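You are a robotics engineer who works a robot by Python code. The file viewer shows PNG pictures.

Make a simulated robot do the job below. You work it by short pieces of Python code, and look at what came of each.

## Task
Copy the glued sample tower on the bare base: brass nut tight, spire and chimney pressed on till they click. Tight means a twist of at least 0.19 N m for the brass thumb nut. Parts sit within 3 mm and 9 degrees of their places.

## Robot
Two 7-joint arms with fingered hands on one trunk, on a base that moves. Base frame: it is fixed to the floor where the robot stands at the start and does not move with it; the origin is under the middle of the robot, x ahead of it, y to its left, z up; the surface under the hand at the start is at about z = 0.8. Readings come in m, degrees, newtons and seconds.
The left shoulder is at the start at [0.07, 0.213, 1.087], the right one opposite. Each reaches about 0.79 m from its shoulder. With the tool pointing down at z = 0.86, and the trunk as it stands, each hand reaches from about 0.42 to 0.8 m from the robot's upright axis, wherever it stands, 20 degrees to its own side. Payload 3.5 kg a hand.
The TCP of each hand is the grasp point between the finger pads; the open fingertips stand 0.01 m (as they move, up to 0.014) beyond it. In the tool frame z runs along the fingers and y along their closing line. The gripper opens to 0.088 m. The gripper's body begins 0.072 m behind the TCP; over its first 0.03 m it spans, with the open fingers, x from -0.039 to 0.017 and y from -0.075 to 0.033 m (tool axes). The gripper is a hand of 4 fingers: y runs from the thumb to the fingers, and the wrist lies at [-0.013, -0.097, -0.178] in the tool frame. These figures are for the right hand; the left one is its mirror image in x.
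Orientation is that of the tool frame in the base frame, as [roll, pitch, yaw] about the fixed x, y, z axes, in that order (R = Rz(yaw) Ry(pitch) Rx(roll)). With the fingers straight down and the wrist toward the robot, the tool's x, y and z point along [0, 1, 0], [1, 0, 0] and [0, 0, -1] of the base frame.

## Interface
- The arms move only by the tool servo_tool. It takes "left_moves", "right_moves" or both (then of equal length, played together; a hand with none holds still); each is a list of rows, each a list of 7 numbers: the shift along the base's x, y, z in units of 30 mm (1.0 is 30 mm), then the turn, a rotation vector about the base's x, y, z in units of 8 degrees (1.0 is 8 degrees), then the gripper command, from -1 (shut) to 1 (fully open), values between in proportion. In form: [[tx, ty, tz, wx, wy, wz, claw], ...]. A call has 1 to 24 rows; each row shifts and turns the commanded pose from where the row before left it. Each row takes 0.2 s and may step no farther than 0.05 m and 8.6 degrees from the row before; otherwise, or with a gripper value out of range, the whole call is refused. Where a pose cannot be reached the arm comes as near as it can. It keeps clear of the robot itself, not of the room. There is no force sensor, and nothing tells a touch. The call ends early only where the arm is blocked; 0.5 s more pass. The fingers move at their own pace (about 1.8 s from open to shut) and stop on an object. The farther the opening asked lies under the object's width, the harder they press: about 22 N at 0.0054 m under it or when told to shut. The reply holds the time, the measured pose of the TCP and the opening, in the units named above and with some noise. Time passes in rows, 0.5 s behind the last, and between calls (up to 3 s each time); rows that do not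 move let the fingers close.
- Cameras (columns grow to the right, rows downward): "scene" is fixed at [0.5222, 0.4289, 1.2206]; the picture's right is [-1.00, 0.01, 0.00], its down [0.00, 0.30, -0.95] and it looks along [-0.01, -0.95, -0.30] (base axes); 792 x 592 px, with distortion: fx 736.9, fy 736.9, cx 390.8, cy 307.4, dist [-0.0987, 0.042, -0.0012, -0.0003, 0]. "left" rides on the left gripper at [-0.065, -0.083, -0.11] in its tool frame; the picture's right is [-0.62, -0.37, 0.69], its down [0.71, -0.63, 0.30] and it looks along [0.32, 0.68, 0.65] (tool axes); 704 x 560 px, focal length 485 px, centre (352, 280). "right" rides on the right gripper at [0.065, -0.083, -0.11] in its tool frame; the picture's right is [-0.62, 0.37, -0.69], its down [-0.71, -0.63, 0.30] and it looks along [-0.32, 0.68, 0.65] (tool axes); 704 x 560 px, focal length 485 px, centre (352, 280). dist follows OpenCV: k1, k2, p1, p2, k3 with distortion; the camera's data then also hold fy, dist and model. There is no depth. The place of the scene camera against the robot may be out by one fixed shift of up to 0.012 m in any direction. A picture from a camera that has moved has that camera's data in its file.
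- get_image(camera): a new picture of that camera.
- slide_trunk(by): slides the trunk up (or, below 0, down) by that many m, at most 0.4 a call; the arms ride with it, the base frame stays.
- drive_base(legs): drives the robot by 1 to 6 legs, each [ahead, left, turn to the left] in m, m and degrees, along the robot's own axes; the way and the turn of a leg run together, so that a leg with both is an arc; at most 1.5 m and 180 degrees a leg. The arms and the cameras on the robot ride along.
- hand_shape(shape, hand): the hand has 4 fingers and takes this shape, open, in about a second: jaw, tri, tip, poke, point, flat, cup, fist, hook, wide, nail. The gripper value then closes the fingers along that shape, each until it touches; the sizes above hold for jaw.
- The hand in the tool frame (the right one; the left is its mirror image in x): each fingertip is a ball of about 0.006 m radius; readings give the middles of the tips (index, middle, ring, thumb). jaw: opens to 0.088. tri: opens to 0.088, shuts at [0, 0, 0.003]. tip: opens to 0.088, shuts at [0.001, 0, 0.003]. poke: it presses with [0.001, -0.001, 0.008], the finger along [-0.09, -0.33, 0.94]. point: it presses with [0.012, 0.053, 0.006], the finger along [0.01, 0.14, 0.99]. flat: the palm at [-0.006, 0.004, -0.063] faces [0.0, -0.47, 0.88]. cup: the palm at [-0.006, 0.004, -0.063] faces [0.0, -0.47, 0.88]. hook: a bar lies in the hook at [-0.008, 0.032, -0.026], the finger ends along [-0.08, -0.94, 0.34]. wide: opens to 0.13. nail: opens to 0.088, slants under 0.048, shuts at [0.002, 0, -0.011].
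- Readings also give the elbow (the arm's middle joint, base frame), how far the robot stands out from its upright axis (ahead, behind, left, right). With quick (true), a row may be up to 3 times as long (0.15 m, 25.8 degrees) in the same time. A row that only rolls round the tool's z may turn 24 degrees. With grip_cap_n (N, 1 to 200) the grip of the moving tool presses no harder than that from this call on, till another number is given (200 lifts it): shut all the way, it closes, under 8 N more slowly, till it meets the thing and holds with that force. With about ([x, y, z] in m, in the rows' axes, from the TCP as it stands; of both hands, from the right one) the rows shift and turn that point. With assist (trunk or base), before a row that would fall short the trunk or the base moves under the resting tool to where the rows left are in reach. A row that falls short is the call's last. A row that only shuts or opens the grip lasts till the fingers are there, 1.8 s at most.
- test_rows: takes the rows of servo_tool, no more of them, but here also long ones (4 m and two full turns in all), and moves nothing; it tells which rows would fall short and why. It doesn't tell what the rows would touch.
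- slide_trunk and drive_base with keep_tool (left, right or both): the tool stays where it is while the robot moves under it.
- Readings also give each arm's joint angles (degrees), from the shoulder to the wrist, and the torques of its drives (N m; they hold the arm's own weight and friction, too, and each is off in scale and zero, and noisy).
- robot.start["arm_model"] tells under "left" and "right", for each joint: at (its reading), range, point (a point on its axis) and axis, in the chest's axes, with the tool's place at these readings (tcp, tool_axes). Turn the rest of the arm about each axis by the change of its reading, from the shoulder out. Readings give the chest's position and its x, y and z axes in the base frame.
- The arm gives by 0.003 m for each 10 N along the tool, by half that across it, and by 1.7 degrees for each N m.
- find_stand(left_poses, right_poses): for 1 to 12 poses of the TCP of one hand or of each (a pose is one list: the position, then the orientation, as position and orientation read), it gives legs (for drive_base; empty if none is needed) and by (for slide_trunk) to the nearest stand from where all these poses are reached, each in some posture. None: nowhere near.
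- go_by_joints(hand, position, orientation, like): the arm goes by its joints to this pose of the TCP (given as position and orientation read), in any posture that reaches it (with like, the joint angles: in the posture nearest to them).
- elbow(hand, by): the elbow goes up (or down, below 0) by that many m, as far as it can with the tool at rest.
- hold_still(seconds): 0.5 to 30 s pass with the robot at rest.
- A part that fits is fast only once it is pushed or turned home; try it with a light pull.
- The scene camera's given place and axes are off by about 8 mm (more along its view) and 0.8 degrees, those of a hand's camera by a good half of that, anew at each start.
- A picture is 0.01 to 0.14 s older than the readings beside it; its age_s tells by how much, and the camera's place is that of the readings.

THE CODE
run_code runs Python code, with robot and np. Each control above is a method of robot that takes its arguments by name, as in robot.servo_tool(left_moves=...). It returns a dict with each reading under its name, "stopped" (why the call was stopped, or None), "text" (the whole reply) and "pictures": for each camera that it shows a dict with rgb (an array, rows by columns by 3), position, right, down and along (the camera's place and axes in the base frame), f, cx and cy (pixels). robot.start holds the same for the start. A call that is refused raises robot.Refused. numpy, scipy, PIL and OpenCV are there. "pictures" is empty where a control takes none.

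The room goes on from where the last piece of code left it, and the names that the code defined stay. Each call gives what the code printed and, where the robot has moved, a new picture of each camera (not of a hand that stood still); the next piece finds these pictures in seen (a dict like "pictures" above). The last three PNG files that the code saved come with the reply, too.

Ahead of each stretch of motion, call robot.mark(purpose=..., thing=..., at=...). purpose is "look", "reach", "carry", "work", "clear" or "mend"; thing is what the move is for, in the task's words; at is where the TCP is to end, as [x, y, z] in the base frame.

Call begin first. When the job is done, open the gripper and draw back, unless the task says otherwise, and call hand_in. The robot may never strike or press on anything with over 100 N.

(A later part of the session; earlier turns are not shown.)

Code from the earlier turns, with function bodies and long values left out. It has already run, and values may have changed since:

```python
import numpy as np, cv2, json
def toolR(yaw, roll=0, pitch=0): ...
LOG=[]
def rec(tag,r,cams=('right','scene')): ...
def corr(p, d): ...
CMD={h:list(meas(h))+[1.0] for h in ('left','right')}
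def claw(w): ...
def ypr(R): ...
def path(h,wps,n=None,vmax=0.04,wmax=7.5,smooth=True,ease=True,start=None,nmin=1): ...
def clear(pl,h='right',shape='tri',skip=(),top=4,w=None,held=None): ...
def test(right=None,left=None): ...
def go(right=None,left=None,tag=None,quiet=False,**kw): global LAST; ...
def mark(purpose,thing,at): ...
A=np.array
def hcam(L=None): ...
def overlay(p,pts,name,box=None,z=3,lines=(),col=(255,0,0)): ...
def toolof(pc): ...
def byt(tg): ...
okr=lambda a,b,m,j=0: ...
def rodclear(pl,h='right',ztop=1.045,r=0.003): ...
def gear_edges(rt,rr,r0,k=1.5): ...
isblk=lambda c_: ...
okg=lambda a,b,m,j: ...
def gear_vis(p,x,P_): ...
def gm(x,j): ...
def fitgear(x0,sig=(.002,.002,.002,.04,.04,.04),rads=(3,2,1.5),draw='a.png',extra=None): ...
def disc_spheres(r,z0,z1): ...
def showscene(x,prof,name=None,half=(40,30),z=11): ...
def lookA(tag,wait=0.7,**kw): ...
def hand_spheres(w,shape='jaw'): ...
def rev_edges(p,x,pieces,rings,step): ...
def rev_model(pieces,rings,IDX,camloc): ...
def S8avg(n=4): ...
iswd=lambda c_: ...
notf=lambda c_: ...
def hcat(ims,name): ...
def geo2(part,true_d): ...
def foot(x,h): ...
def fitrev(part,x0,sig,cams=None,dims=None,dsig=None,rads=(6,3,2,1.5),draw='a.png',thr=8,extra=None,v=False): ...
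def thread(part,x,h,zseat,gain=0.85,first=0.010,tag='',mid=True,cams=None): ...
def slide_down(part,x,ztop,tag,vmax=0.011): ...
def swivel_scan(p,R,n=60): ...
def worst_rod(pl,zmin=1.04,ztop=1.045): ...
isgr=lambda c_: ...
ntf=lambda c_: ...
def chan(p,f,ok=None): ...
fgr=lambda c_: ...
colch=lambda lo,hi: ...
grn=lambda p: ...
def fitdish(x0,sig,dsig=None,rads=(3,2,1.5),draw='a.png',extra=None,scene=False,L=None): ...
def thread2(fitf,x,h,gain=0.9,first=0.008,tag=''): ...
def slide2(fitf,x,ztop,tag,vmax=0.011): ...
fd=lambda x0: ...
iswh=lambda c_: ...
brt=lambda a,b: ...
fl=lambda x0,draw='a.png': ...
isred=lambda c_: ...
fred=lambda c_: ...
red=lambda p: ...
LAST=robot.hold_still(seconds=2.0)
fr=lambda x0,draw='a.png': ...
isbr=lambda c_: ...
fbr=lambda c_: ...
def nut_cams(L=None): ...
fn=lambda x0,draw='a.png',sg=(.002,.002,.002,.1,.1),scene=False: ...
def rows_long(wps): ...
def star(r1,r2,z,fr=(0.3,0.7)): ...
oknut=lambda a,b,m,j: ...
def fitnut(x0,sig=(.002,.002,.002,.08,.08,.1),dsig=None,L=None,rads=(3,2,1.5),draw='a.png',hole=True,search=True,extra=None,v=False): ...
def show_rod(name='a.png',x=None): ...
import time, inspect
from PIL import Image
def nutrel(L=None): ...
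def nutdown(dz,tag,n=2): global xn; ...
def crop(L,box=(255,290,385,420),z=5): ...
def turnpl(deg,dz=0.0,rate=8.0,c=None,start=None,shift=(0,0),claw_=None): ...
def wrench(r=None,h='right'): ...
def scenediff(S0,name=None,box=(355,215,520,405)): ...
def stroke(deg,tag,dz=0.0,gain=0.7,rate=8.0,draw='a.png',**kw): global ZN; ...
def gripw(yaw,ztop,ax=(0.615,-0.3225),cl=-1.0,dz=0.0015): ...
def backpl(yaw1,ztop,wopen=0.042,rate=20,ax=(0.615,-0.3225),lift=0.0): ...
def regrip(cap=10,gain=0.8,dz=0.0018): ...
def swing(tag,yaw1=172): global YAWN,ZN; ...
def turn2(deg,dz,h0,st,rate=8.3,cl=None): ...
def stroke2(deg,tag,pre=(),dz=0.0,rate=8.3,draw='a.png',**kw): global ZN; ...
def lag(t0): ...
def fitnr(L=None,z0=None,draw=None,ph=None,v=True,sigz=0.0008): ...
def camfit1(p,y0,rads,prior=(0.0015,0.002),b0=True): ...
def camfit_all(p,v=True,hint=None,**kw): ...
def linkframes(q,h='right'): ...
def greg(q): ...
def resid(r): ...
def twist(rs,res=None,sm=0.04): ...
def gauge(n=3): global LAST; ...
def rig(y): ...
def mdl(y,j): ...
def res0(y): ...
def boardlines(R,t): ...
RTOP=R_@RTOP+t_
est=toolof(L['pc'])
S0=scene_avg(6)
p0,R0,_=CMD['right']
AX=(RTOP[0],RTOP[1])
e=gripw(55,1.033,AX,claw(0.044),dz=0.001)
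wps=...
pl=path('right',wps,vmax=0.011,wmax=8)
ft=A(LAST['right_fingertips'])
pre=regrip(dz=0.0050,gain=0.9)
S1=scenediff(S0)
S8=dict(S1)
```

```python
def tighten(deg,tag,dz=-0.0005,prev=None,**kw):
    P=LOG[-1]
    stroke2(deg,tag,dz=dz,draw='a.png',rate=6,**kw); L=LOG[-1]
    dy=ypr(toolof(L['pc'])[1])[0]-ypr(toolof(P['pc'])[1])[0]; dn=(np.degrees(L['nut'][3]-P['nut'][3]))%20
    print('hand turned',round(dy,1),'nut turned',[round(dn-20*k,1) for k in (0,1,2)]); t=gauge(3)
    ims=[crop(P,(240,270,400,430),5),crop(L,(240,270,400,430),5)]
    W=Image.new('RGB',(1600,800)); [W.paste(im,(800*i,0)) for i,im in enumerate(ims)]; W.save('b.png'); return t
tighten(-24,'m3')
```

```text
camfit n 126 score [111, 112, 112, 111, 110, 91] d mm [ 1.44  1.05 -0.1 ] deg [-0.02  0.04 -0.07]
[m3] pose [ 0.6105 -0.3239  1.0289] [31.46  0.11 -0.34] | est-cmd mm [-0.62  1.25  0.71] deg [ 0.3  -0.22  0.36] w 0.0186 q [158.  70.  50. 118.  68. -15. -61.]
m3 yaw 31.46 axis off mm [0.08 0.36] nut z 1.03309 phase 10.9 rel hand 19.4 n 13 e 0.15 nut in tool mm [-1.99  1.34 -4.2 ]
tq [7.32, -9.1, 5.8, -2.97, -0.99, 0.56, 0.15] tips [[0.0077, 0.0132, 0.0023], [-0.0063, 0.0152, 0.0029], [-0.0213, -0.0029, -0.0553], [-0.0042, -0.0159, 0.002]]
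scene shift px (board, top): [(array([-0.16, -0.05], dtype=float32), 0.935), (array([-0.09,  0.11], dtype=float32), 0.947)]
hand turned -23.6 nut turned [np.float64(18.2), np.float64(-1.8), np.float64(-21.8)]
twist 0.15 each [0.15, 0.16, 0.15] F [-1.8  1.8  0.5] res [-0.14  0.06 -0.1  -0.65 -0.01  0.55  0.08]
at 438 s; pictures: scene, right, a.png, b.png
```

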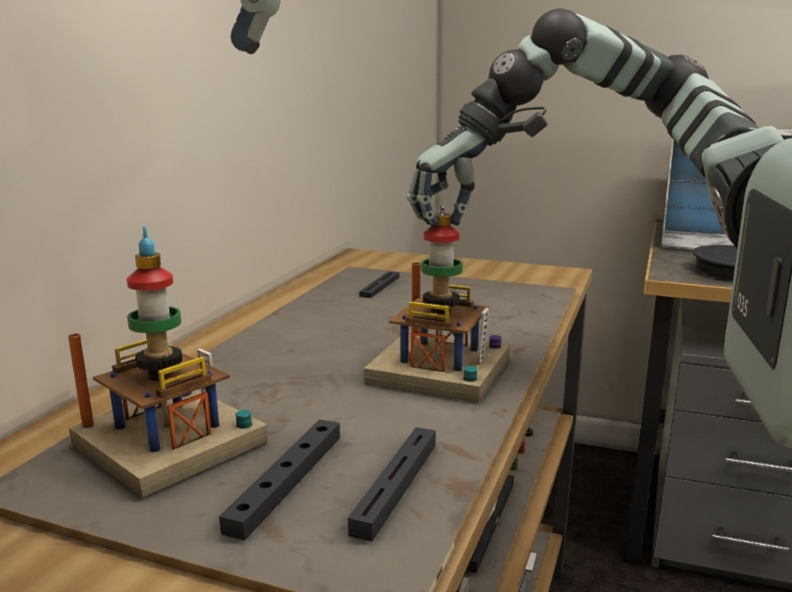

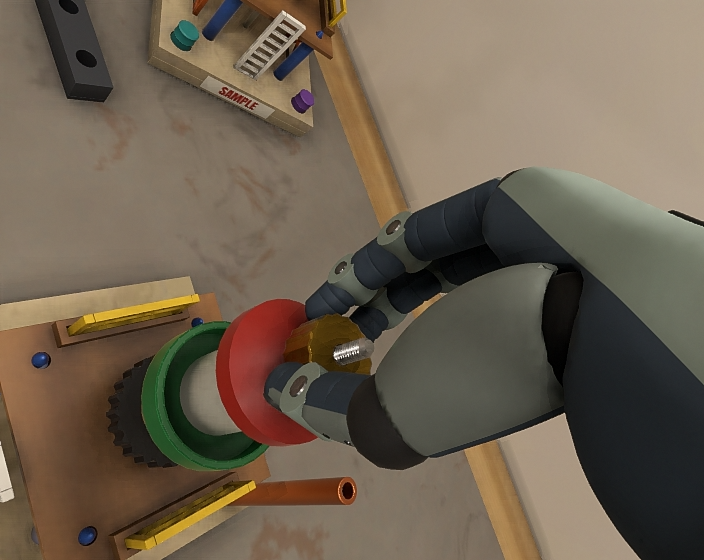

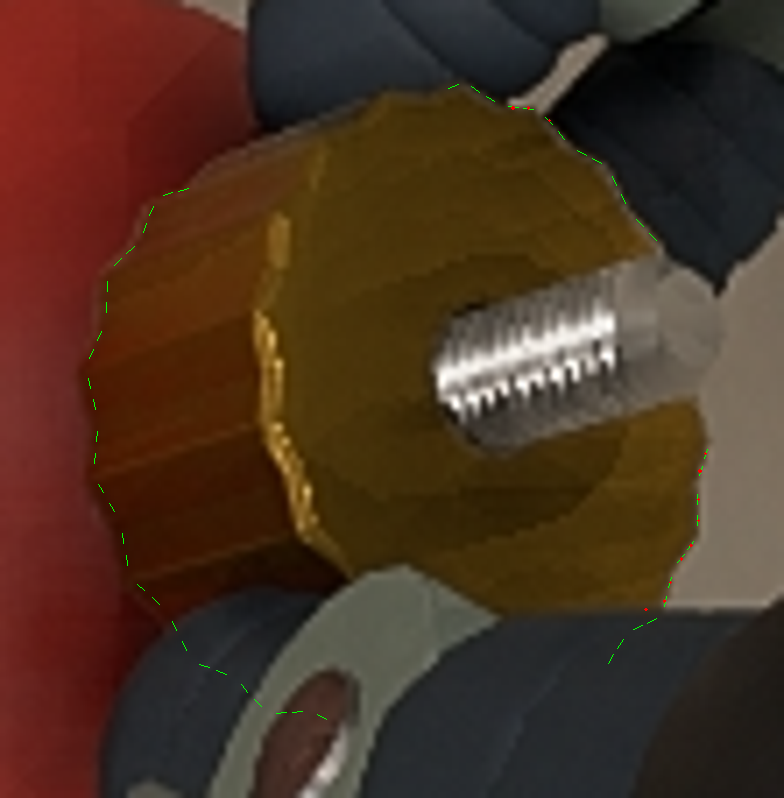

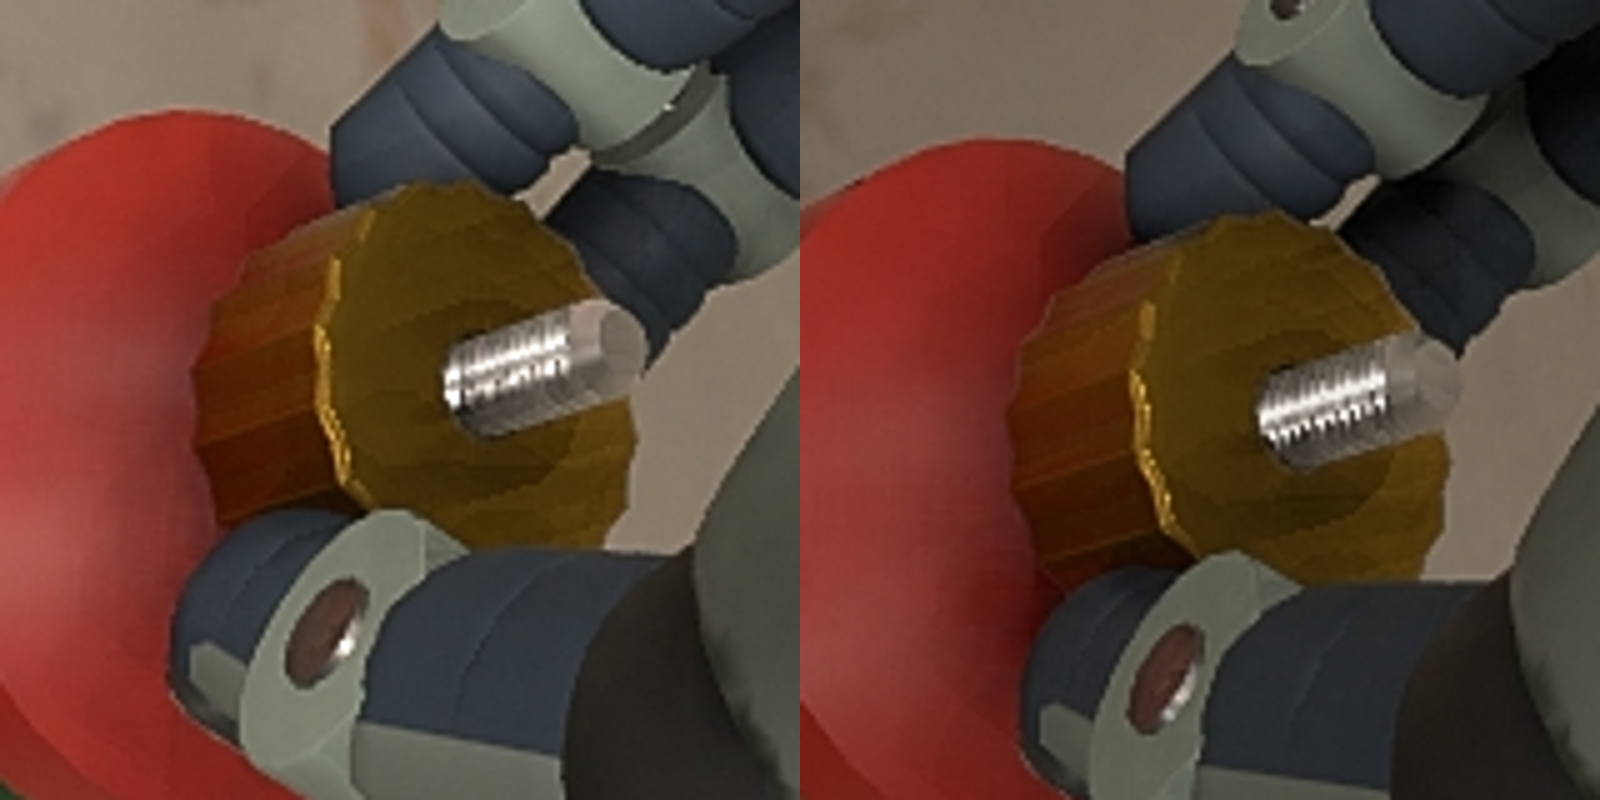

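```python
print(LAST['right_fingertips'],LAST['right_grip_width'])
ims=[]
for i in range(3):
    L=rec('m3b',LAST); ims.append(crop(L,(240,270,400,450),4)); time.sleep(0.5)
W=Image.new('RGB',(1920,720)); [W.paste(im,(640*i,0)) for i,im in enumerate(ims)]; W.save('b.png')
S1=scenediff(S0); S8=dict(S1); S8['rgb']=np.clip(S1['rgb'],0,255).astype(np.uint8); overlay(S8,[],'c.png',(405,185,475,250),13);
p=hcam(L); yy,n,_=camfit_all(p); L['pc']=corr(p,yy[:6]); est=toolof(L['pc']); print(est[0],ypr(est[1]),CMD['right'][0]); x=fitnr(draw='a.png')
```

```text
[[0.0077, 0.0132, 0.0023], [-0.0086, 0.0161, 0.0037], [-0.0213, -0.0029, -0.0553], [0.0011, -0.0156, 0.0019]] 0.0191
scene shift px (board, top): [(array([-0.21, -0.03], dtype=float32), 0.934), (array([-0.06,  0.2 ], dtype=float32), 0.935)]
  camfit n 128 score [116, 117, 116, 117, 117, 116] d mm [0.81 1.1  0.19] deg [ 0.08  0.   -0.1 ]
[ 0.61   -0.3232  1.0288] [31.4   0.06 -0.34] [ 0.6105 -0.3239  1.0289]
m3b yaw 31.4 axis off mm [0.05 0.46] nut z 1.03309 phase 10.4 rel hand 19.0 n 8 e 0.13 nut in tool mm [-2.77  1.46 -4.26]
at 438 s; pictures: b.png, c.png, a.png
```

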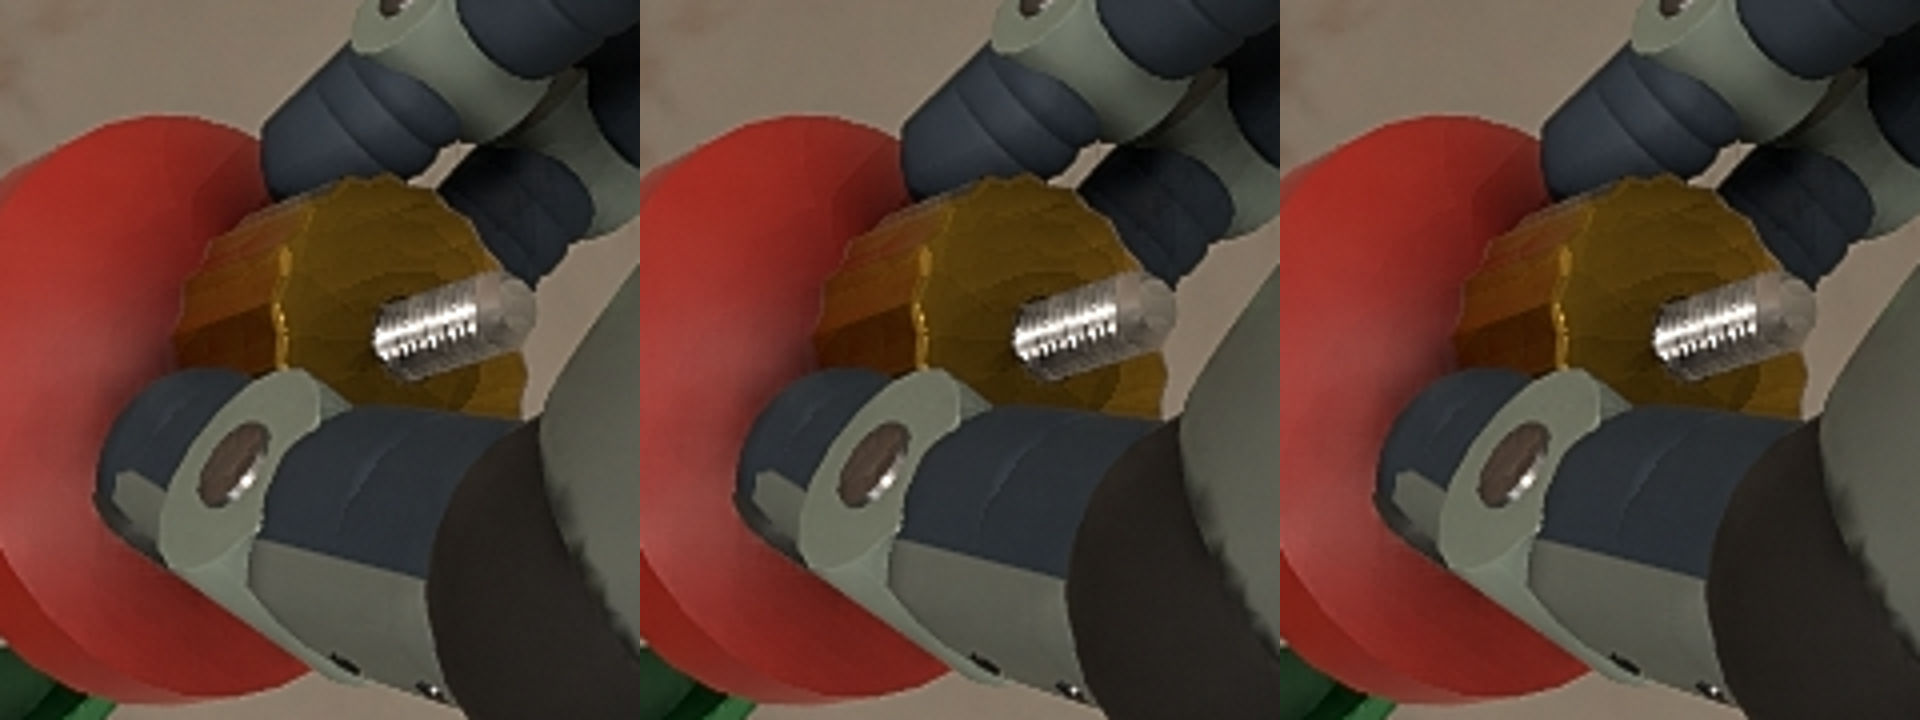

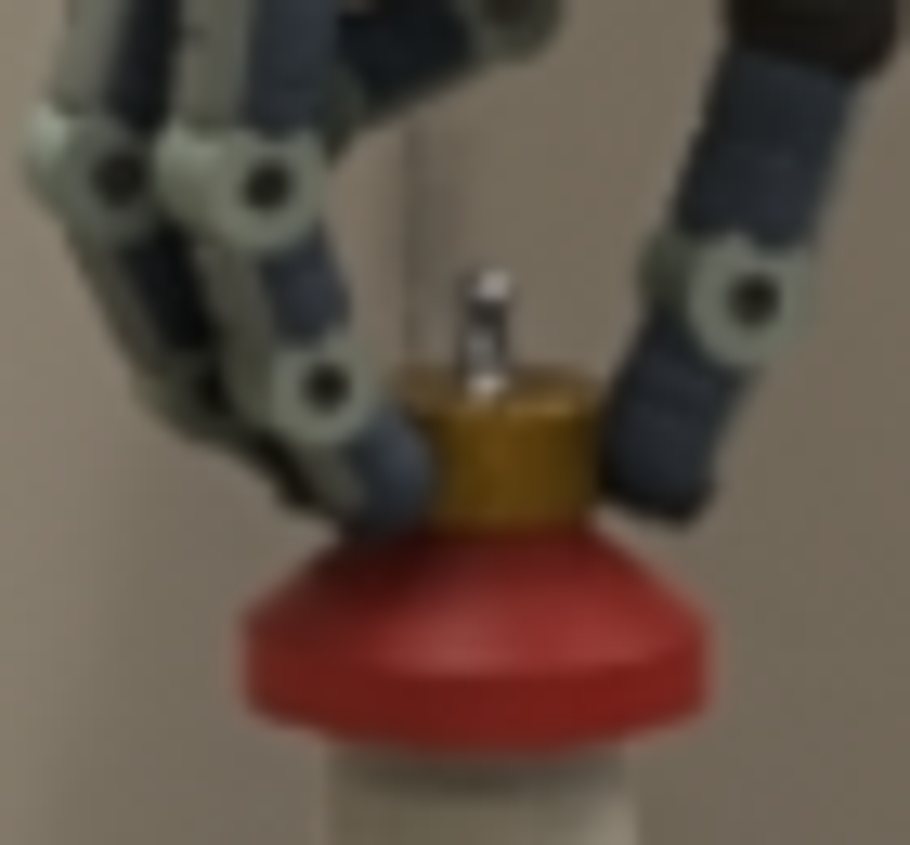

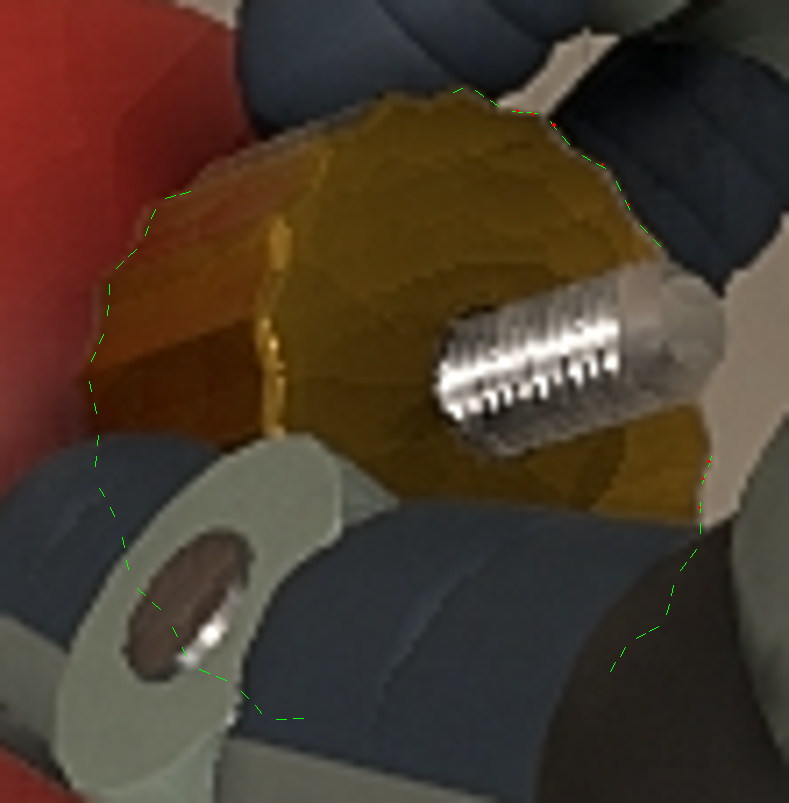

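```python
for nm,r in (('m1',byt('m1')['r']),('m2',byt('m2')['r']),('m3',byt('m3')['r']),('last',LAST)):
    w,sd,e=twist([r]); print(nm,r['clock'],'F',w[:3].round(1),'M',w[3:].round(3),'res',e.round(2),r['right_fingertips'],r['right_grip_width'])
print([ (t,byt(t)['r']['clock']) for t in ('b5','t12','t13','t14','t15','t16','tilt1','tilt2')])
for t in ('c_chim','h_chim','i_chim','d_chim','p_chim','pull_chim'):
    r=byt(t)['r']; w,sd,e=twist([r]); print(t,r['clock'],'F',w[:3].round(1),r['right_fingertips'],r['right_grip_width'],r['right_shape'])
ims=[crop(byt(t),(270,305,370,405),6) for t in ('t12','t13','t14','t15','m2','m3')]
from PIL import ImageOps
W=Image.new('RGB',(1800,1200)); [W.paste(im.point(lambda v:min(255,int(v*2.0))),(600*(i%3),600*(i//3))) for i,im in enumerate(ims)]; W.save('a.png')
```

```text
m1 433.1 F [ 0.2 -0.4  0.1] M [ 0.004  0.008 -0.048] res [ 0.13 -0.51 -0.23 -0.17  0.06 -0.11 -0.03] [[0.0072, 0.0283, 0.0032], [-0.0071, 0.0283, 0.0026], [-0.0207, -0.0064, -0.0472], [-0.0002, -0.0295, 0.0027]] 0.0432
m2 434.5 F [ 1.   1.6 -0.6] M [-0.001 -0.     0.038] res [ 0.19 -0.15  0.49  0.17 -0.38 -0.16  0.08] [[0.0081, 0.0149, 0.0026], [-0.0065, 0.0161, 0.0012], [-0.021, -0.006, -0.0509], [-0.0005, -0.0153, 0.0028]] 0.0209
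m3 436.5 F [-0.9  2.3  0.3] M [0.005 0.001 0.145] res [-0.05 -0.36  0.03 -0.69 -0.23  0.42  0.11] [[0.0077, 0.0132, 0.0023], [-0.0063, 0.0152, 0.0029], [-0.0213, -0.0029, -0.0553], [-0.0042, -0.0159, 0.002]] 0.0186
last 437.5 F [-3.7  0.4  0. ] M [-0.005 -0.011  0.145] res [-0.03  0.48 -0.2  -0.69  0.47  0.82 -0.  ] [[0.0077, 0.0132, 0.0023], [-0.0086, 0.0161, 0.0037], [-0.0213, -0.0029, -0.0553], [0.0011, -0.0156, 0.0019]] 0.0191
[('b5', 414.2), ('t12', 418.4), ('t13', 419.8), ('t14', 421.6), ('t15', 423.2), ('t16', 424.8), ('tilt1', 426.4), ('tilt2', 428.9)]
c_chim 90.2 F [-0.1 -0.5 -0.7] [[0.0076, 0.0082, 0.0024], [-0.0077, 0.0071, 0.003], [-0.0211, -0.0056, -0.054], [-0.0008, -0.0109, 0.002]] 0.0065 tri
h_chim 94.8 F [0.  0.3 0.4] [[0.0073, 0.0067, 0.0036], [-0.0069, 0.0073, 0.0036], [-0.0212, -0.0043, -0.0544], [-0.0014, -0.0112, 0.0022]] 0.0061 tri
i_chim 95.7 F [0.3 0.1 0.1] [[0.0072, 0.0076, 0.0025], [-0.0069, 0.0073, 0.0036], [-0.0212, -0.0043, -0.0544], [-0.0001, -0.011, 0.0015]] 0.0066 tri
d_chim 97.1 F [0.  0.7 0.6] [[0.0072, 0.0076, 0.0025], [-0.0066, 0.0055, 0.0029], [-0.0212, -0.0043, -0.0544], [-0.0001, -0.011, 0.0015]] 0.0066 tri
p_chim 98.5 F [-0.4  2.   6. ] [[0.0072, 0.0076, 0.0025], [-0.0089, 0.0041, 0.0023], [-0.0212, -0.0043, -0.0544], [0.0003, -0.0087, 0.0008]] 0.0061 tri
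pull_chim 99.4 F [-0.4  0.9 -1.3] [[0.0072, 0.0076, 0.0025], [-0.0089, 0.0041, 0.0023], [-0.0212, -0.0043, -0.0544], [-0.0002, -0.009, 0.0029]] 0.0055 tri
at 438 s; pictures: a.png
```

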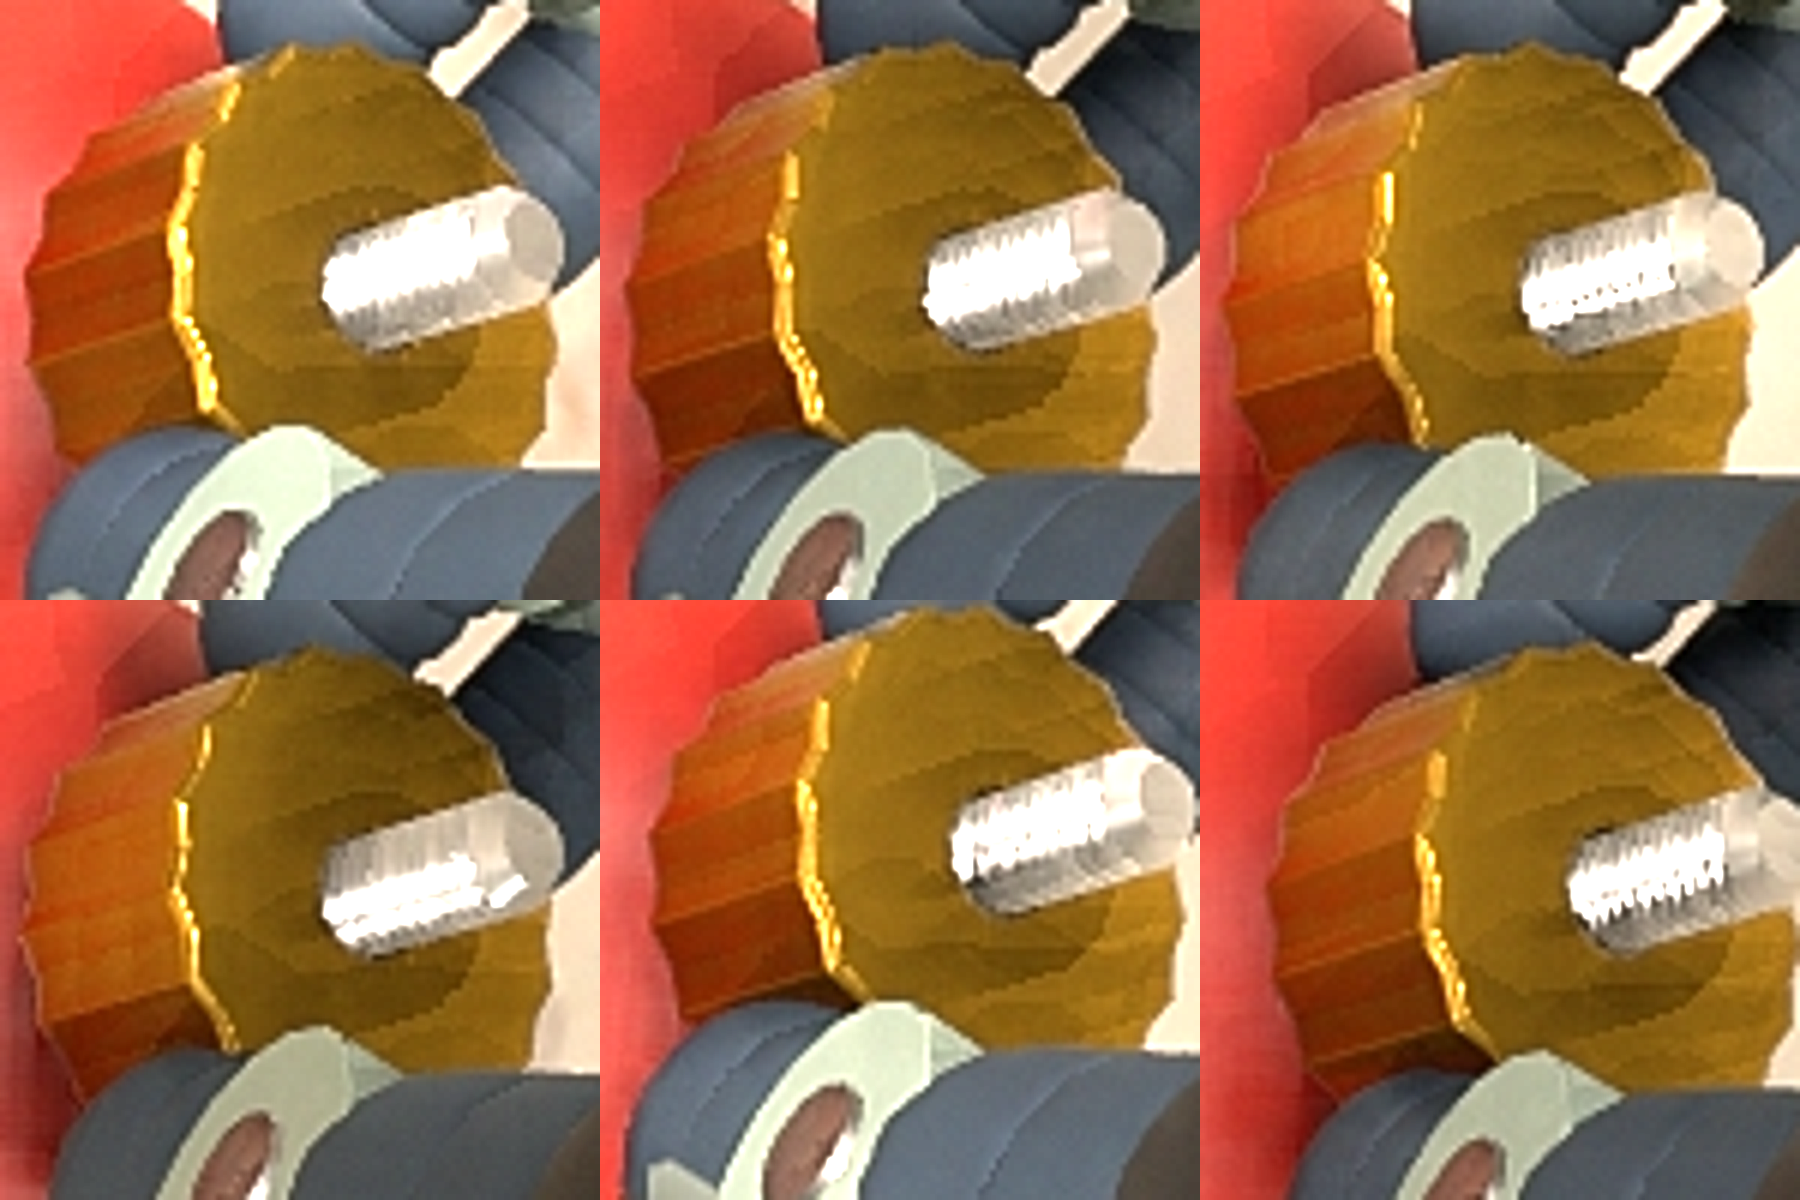

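```python
rs=[]
for i in range(2):
    LAST=robot.hold_still(seconds=0.5); rs.append(LAST); w,sd,e=twist([LAST]); print(LAST['clock'],'F',w[:3].round(1),'Mz',w[5].round(3),'res',e.round(2),LAST['right_fingertips'],LAST['right_grip_width'])
    if LAST['right_fingertips'][3][0]>0.0055: break
L=rec('m3c',LAST); ims=[crop(byt('m3'),(240,270,400,450),4),crop(byt('m3b'),(240,270,400,450),4),crop(L,(240,270,400,450),4)]
W=Image.new('RGB',(1920,720)); [W.paste(im,(640*i,0)) for i,im in enumerate(ims)]; W.save('b.png'); scenediff(S0)
print([(L['tag'],L['r']['right_fingertips'],L['r']['right_grip_width']) for L in LOG if L['r'].get('right_shape')=='tip'][:8])
```

```text
438.1 F [-1.6 -5.2 -0.4] Mz 0.07 res [-0.05  0.3  -0.71  0.19  1.21 -0.17 -0.04] [[0.0061, 0.0066, 0.0015], [-0.0079, 0.0096, 0.0008], [-0.0213, -0.0029, -0.0553], [0.0097, 0.0006, -0.0023]] 0.0133
scene shift px (board, top): [(array([ 0.11, -1.79], dtype=float32), 0.913), (array([ 0.9 , -1.32], dtype=float32), 0.93)]
[('h_gear', [[0.0008, 0.0486, 0.0014], [-0.0067, -0.0028, -0.0354], [-0.0211, -0.0054, -0.0469], [0.0004, -0.0499, 0.0009]], 0.0751), ('g_gear', [[-0.0008, 0.0357, 0.0042], [-0.0066, -0.0032, -0.039], [-0.0211, -0.0054, -0.0469], [0.0, -0.0366, 0.0026]], 0.0625), ('c_gear', [[0.0005, 0.0277, 0.0031], [-0.0072, -0.0029, -0.0465], [-0.0206, -0.0057, -0.0534], [0.0011, -0.0279, 0.0014]], 0.0439), ('l_gear', [[-0.0001, 0.0283, 0.0035], [-0.0066, -0.0021, -0.0503], [-0.0207, -0.0046, -0.0551], [0.0, -0.0289, 0.0021]], 0.0437), ('o_gear', [[-0.0001, 0.0283, 0.0035], [-0.0066, -0.0021, -0.0503], [-0.0207, -0.0046, -0.0551], [0.0, -0.0289, 0.0021]], 0.0434), ('p_gear', [[-0.0001, 0.0283, 0.0035], [-0.0066, -0.0021, -0.0503], [-0.0207, -0.0046, -0.0551], [0.0, -0.0289, 0.0021]], 0.0434), ('i_gear', [[-0.0001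, 0.0283, 0.0035], [-0.0066, -0.0021, -0.0503], [-0.0207, -0.0046, -0.0551], [0.0, -0.0289, 0.0021]], 0.0434), ('m_gear', [[-0.0001, 0.0283, 0.0035], [-0.0066, -0.0021, -0.0503], [-0.0207, -0.0046, -0.0551], [0.0, -0.0289, 0.0021]], 0.0434)]
at 440 s; pictures: scene, right, b.png
```

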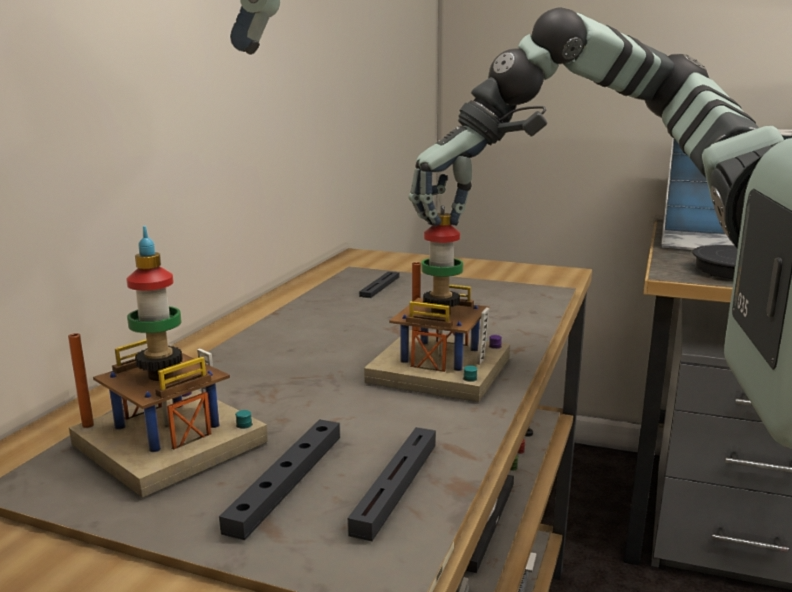

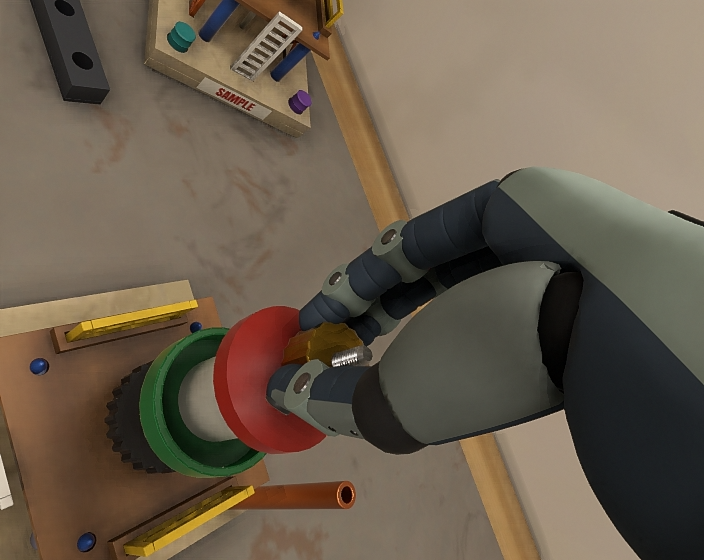

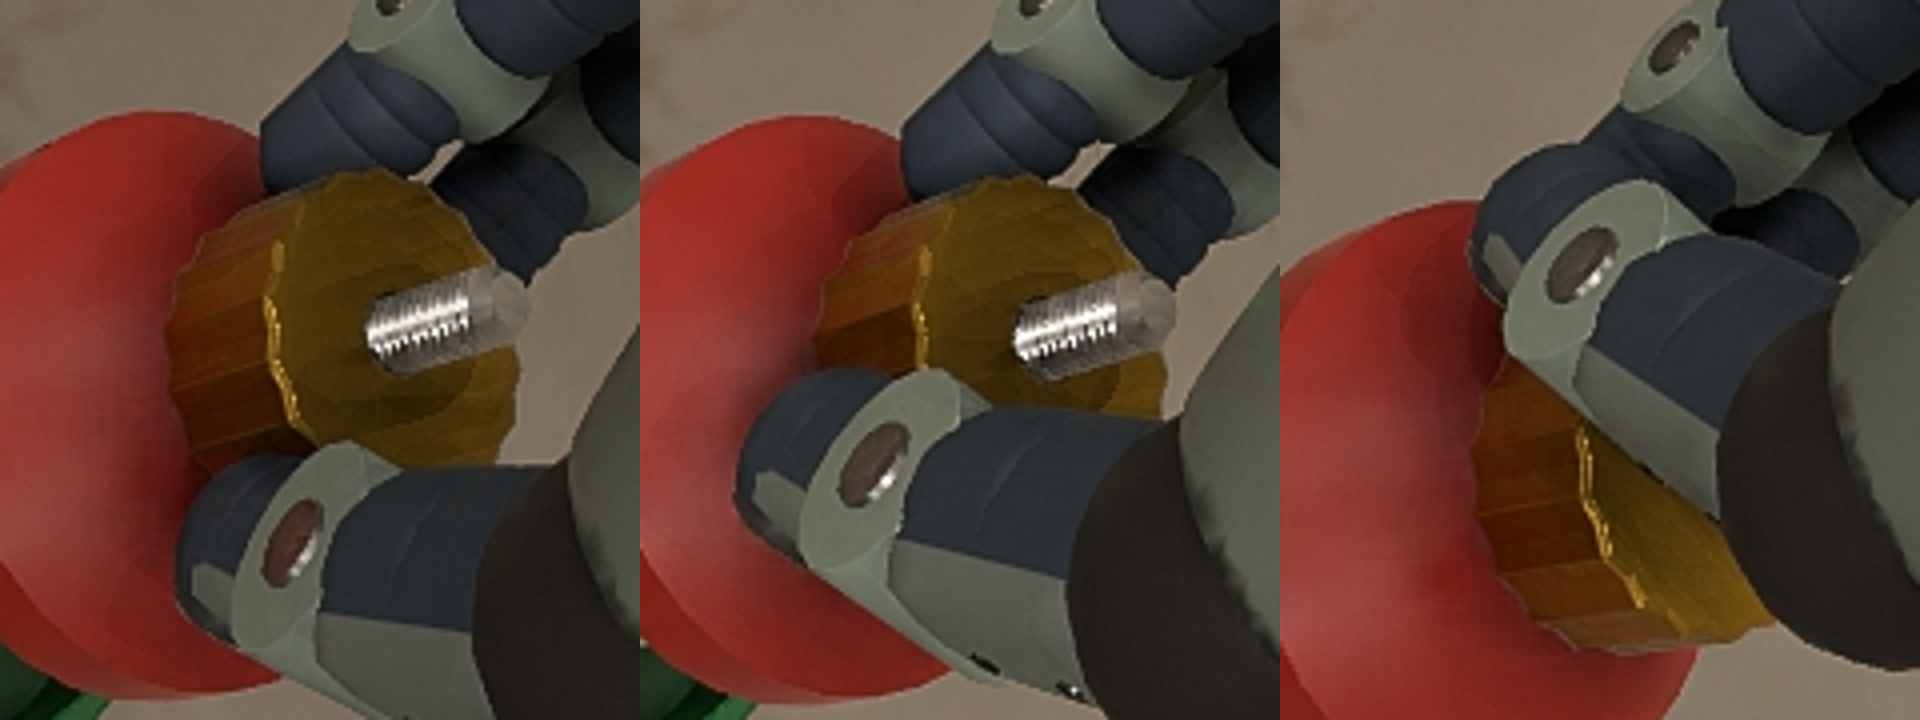

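```python
L=rec('m3d',LAST); S1=scenediff(S0); S8=dict(S1); S8['rgb']=np.clip(S1['rgb'],0,255).astype(np.uint8); overlay(S8,[],'c.png',(340,170,540,410),5)
crop(L,(220,270,420,470),5).save('b.png')
p=hcam(L); yy,n,_=camfit_all(p); L['pc']=corr(p,yy[:6]); est=toolof(L['pc']); print(est[0],ypr(est[1]),CMD['right'][0]); x=fitnr(draw='a.png')
```

```text
scene shift px (board, top): [(array([-0.21, -0.26], dtype=float32), 0.923), (array([0.35, 0.07], dtype=float32), 0.916)]
  camfit n 122 score [110, 111, 110, 112, 111, 112] d mm [ 0.27  0.19 -0.32] deg [ 0.07 -0.07 -0.13]
[ 0.6109 -0.3226  1.0295] [31.22  0.07 -0.3 ] [ 0.6105 -0.3239  1.0289]
m3d yaw 31.22 axis off mm [0.06 0.36] nut z 1.0334 phase 5.5 rel hand 14.3 n 9 e 0.14 nut in tool mm [-2.8   0.34 -3.91]
at 444 s; pictures: c.png, b.png, a.png
```

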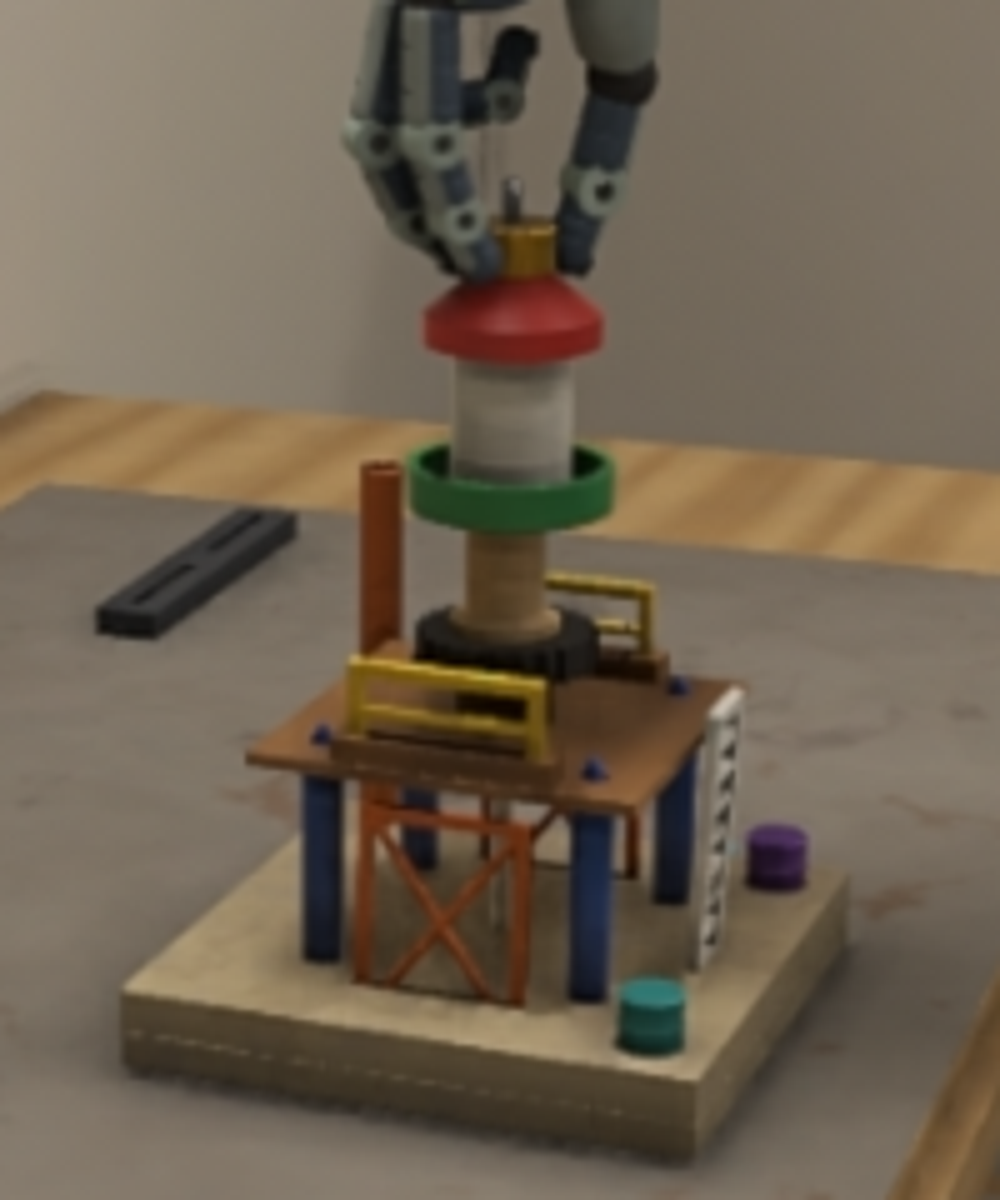

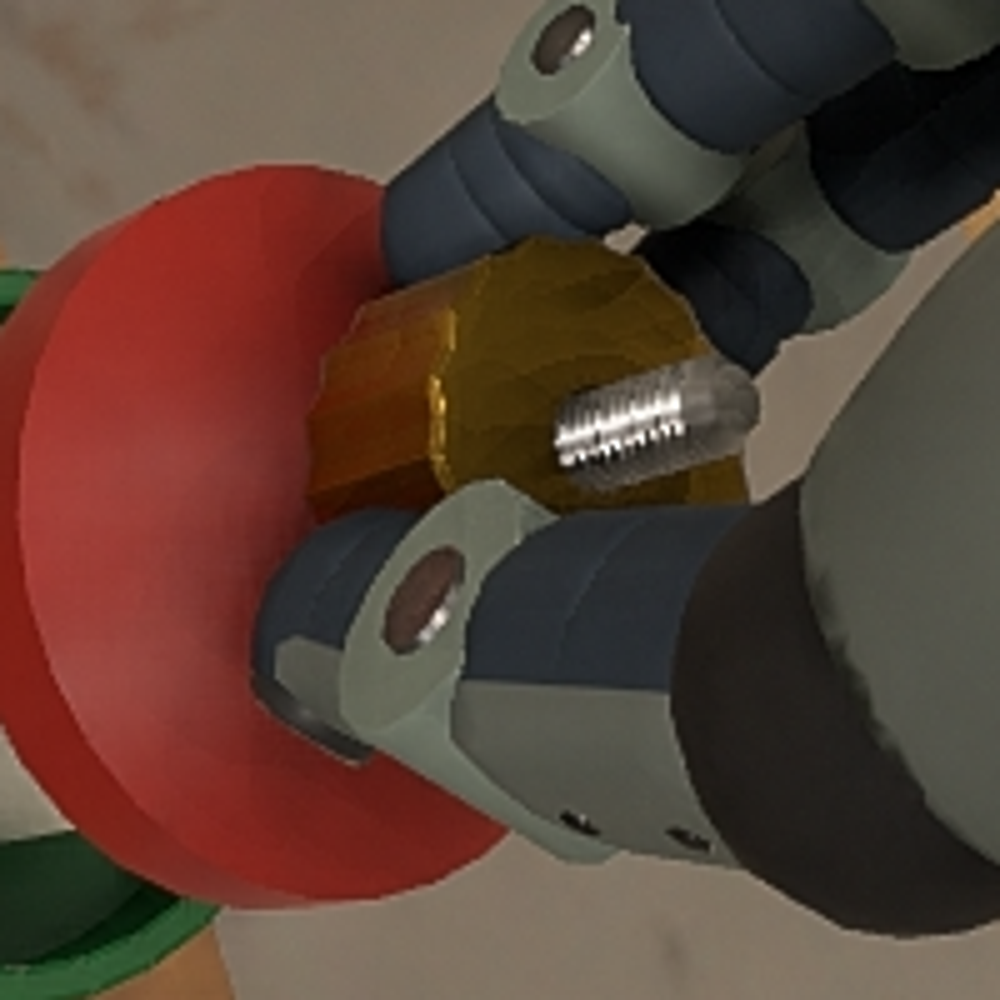

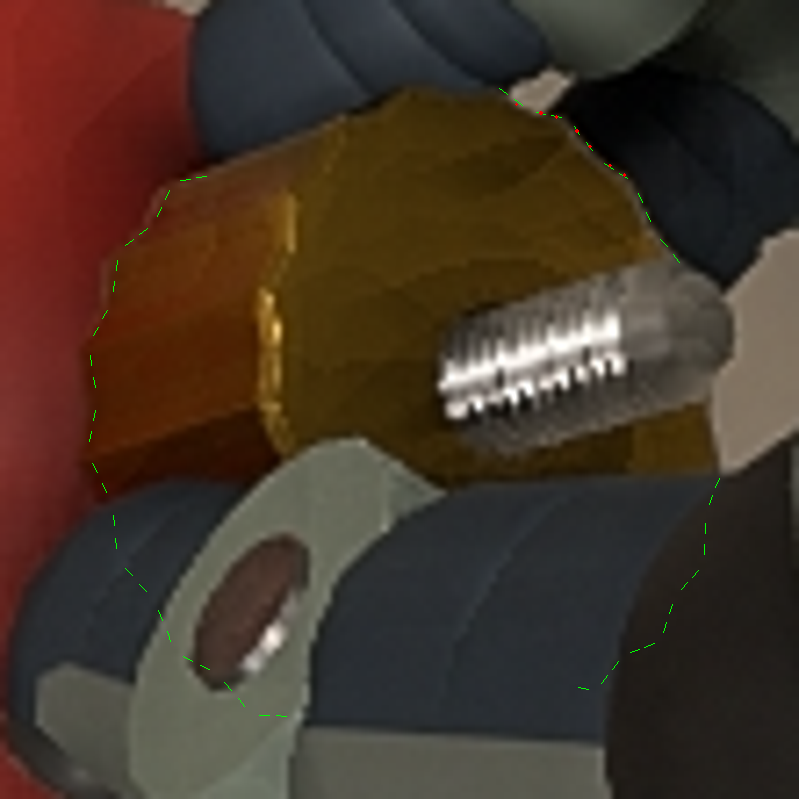

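```python
mark('mend','brass nut',CMD['right'][0])
p0,R0,_=CMD['right']; go([[p0,R0,claw(0.046)]]); L=lookA('m4'); x=fitnr(draw='a.png'); S1=scenediff(S0); S8=dict(S1); S8['rgb']=np.clip(S1['rgb'],0,255).astype(np.uint8); overlay(S8,[],'c.png',(340,170,540,410),5); print(LAST['right_fingertips'],twist([LAST])[0].round(2))
```

```text
t445.4 right at [ 0.6118 -0.323   1.03  ] ypr [31.   0.2 -0.3] err mm [1.3 0.9 1.1] deg [ 0.06  0.08 -0.46] w 0.0444 
  q [158.6, 69.6, 49.6, 118.2, 67.6, -14.4, -60.3] tq [7.43, -9.01, 5.72, -2.31, -0.78, 0.12, 0.05] elb [ 0.335 -0.554  1.194] chest [ 0.1258 -0.1002  1.0865]
  camfit n 121 score [106, 107, 106, 107, 106, 107] d mm [0.35 1.45 0.99] deg [ 0.12 -0.06 -0.17]
[m4] pose [ 0.6114 -0.3236  1.0285] [31.22  0.11 -0.23] | est-cmd mm [ 0.92  0.26 -0.44] deg [-0.06  0.09 -0.24] w 0.0444 q [159.  70.  50. 118.  68. -14. -60.]
m4 yaw 31.22 axis off mm [-0.05  0.29] nut z 1.03352 phase 6.7 rel hand 15.4 n 27 e 0.11 nut in tool mm [-1.71  0.28 -5.07]
scene shift px (board, top): [(array([-0.26, -0.25], dtype=float32), 0.922), (array([0.33, 0.02], dtype=float32), 0.954)]
[[0.0059, 0.0276, 0.0042], [-0.0073, 0.0295, 0.0035], [-0.0207, -0.0046, -0.0474], [0.0002, -0.0301, 0.0027]] [ 0.13  0.04  0.03  0.   -0.    0.01]
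at 445 s; pictures: scene, right, a.png, c.png
```

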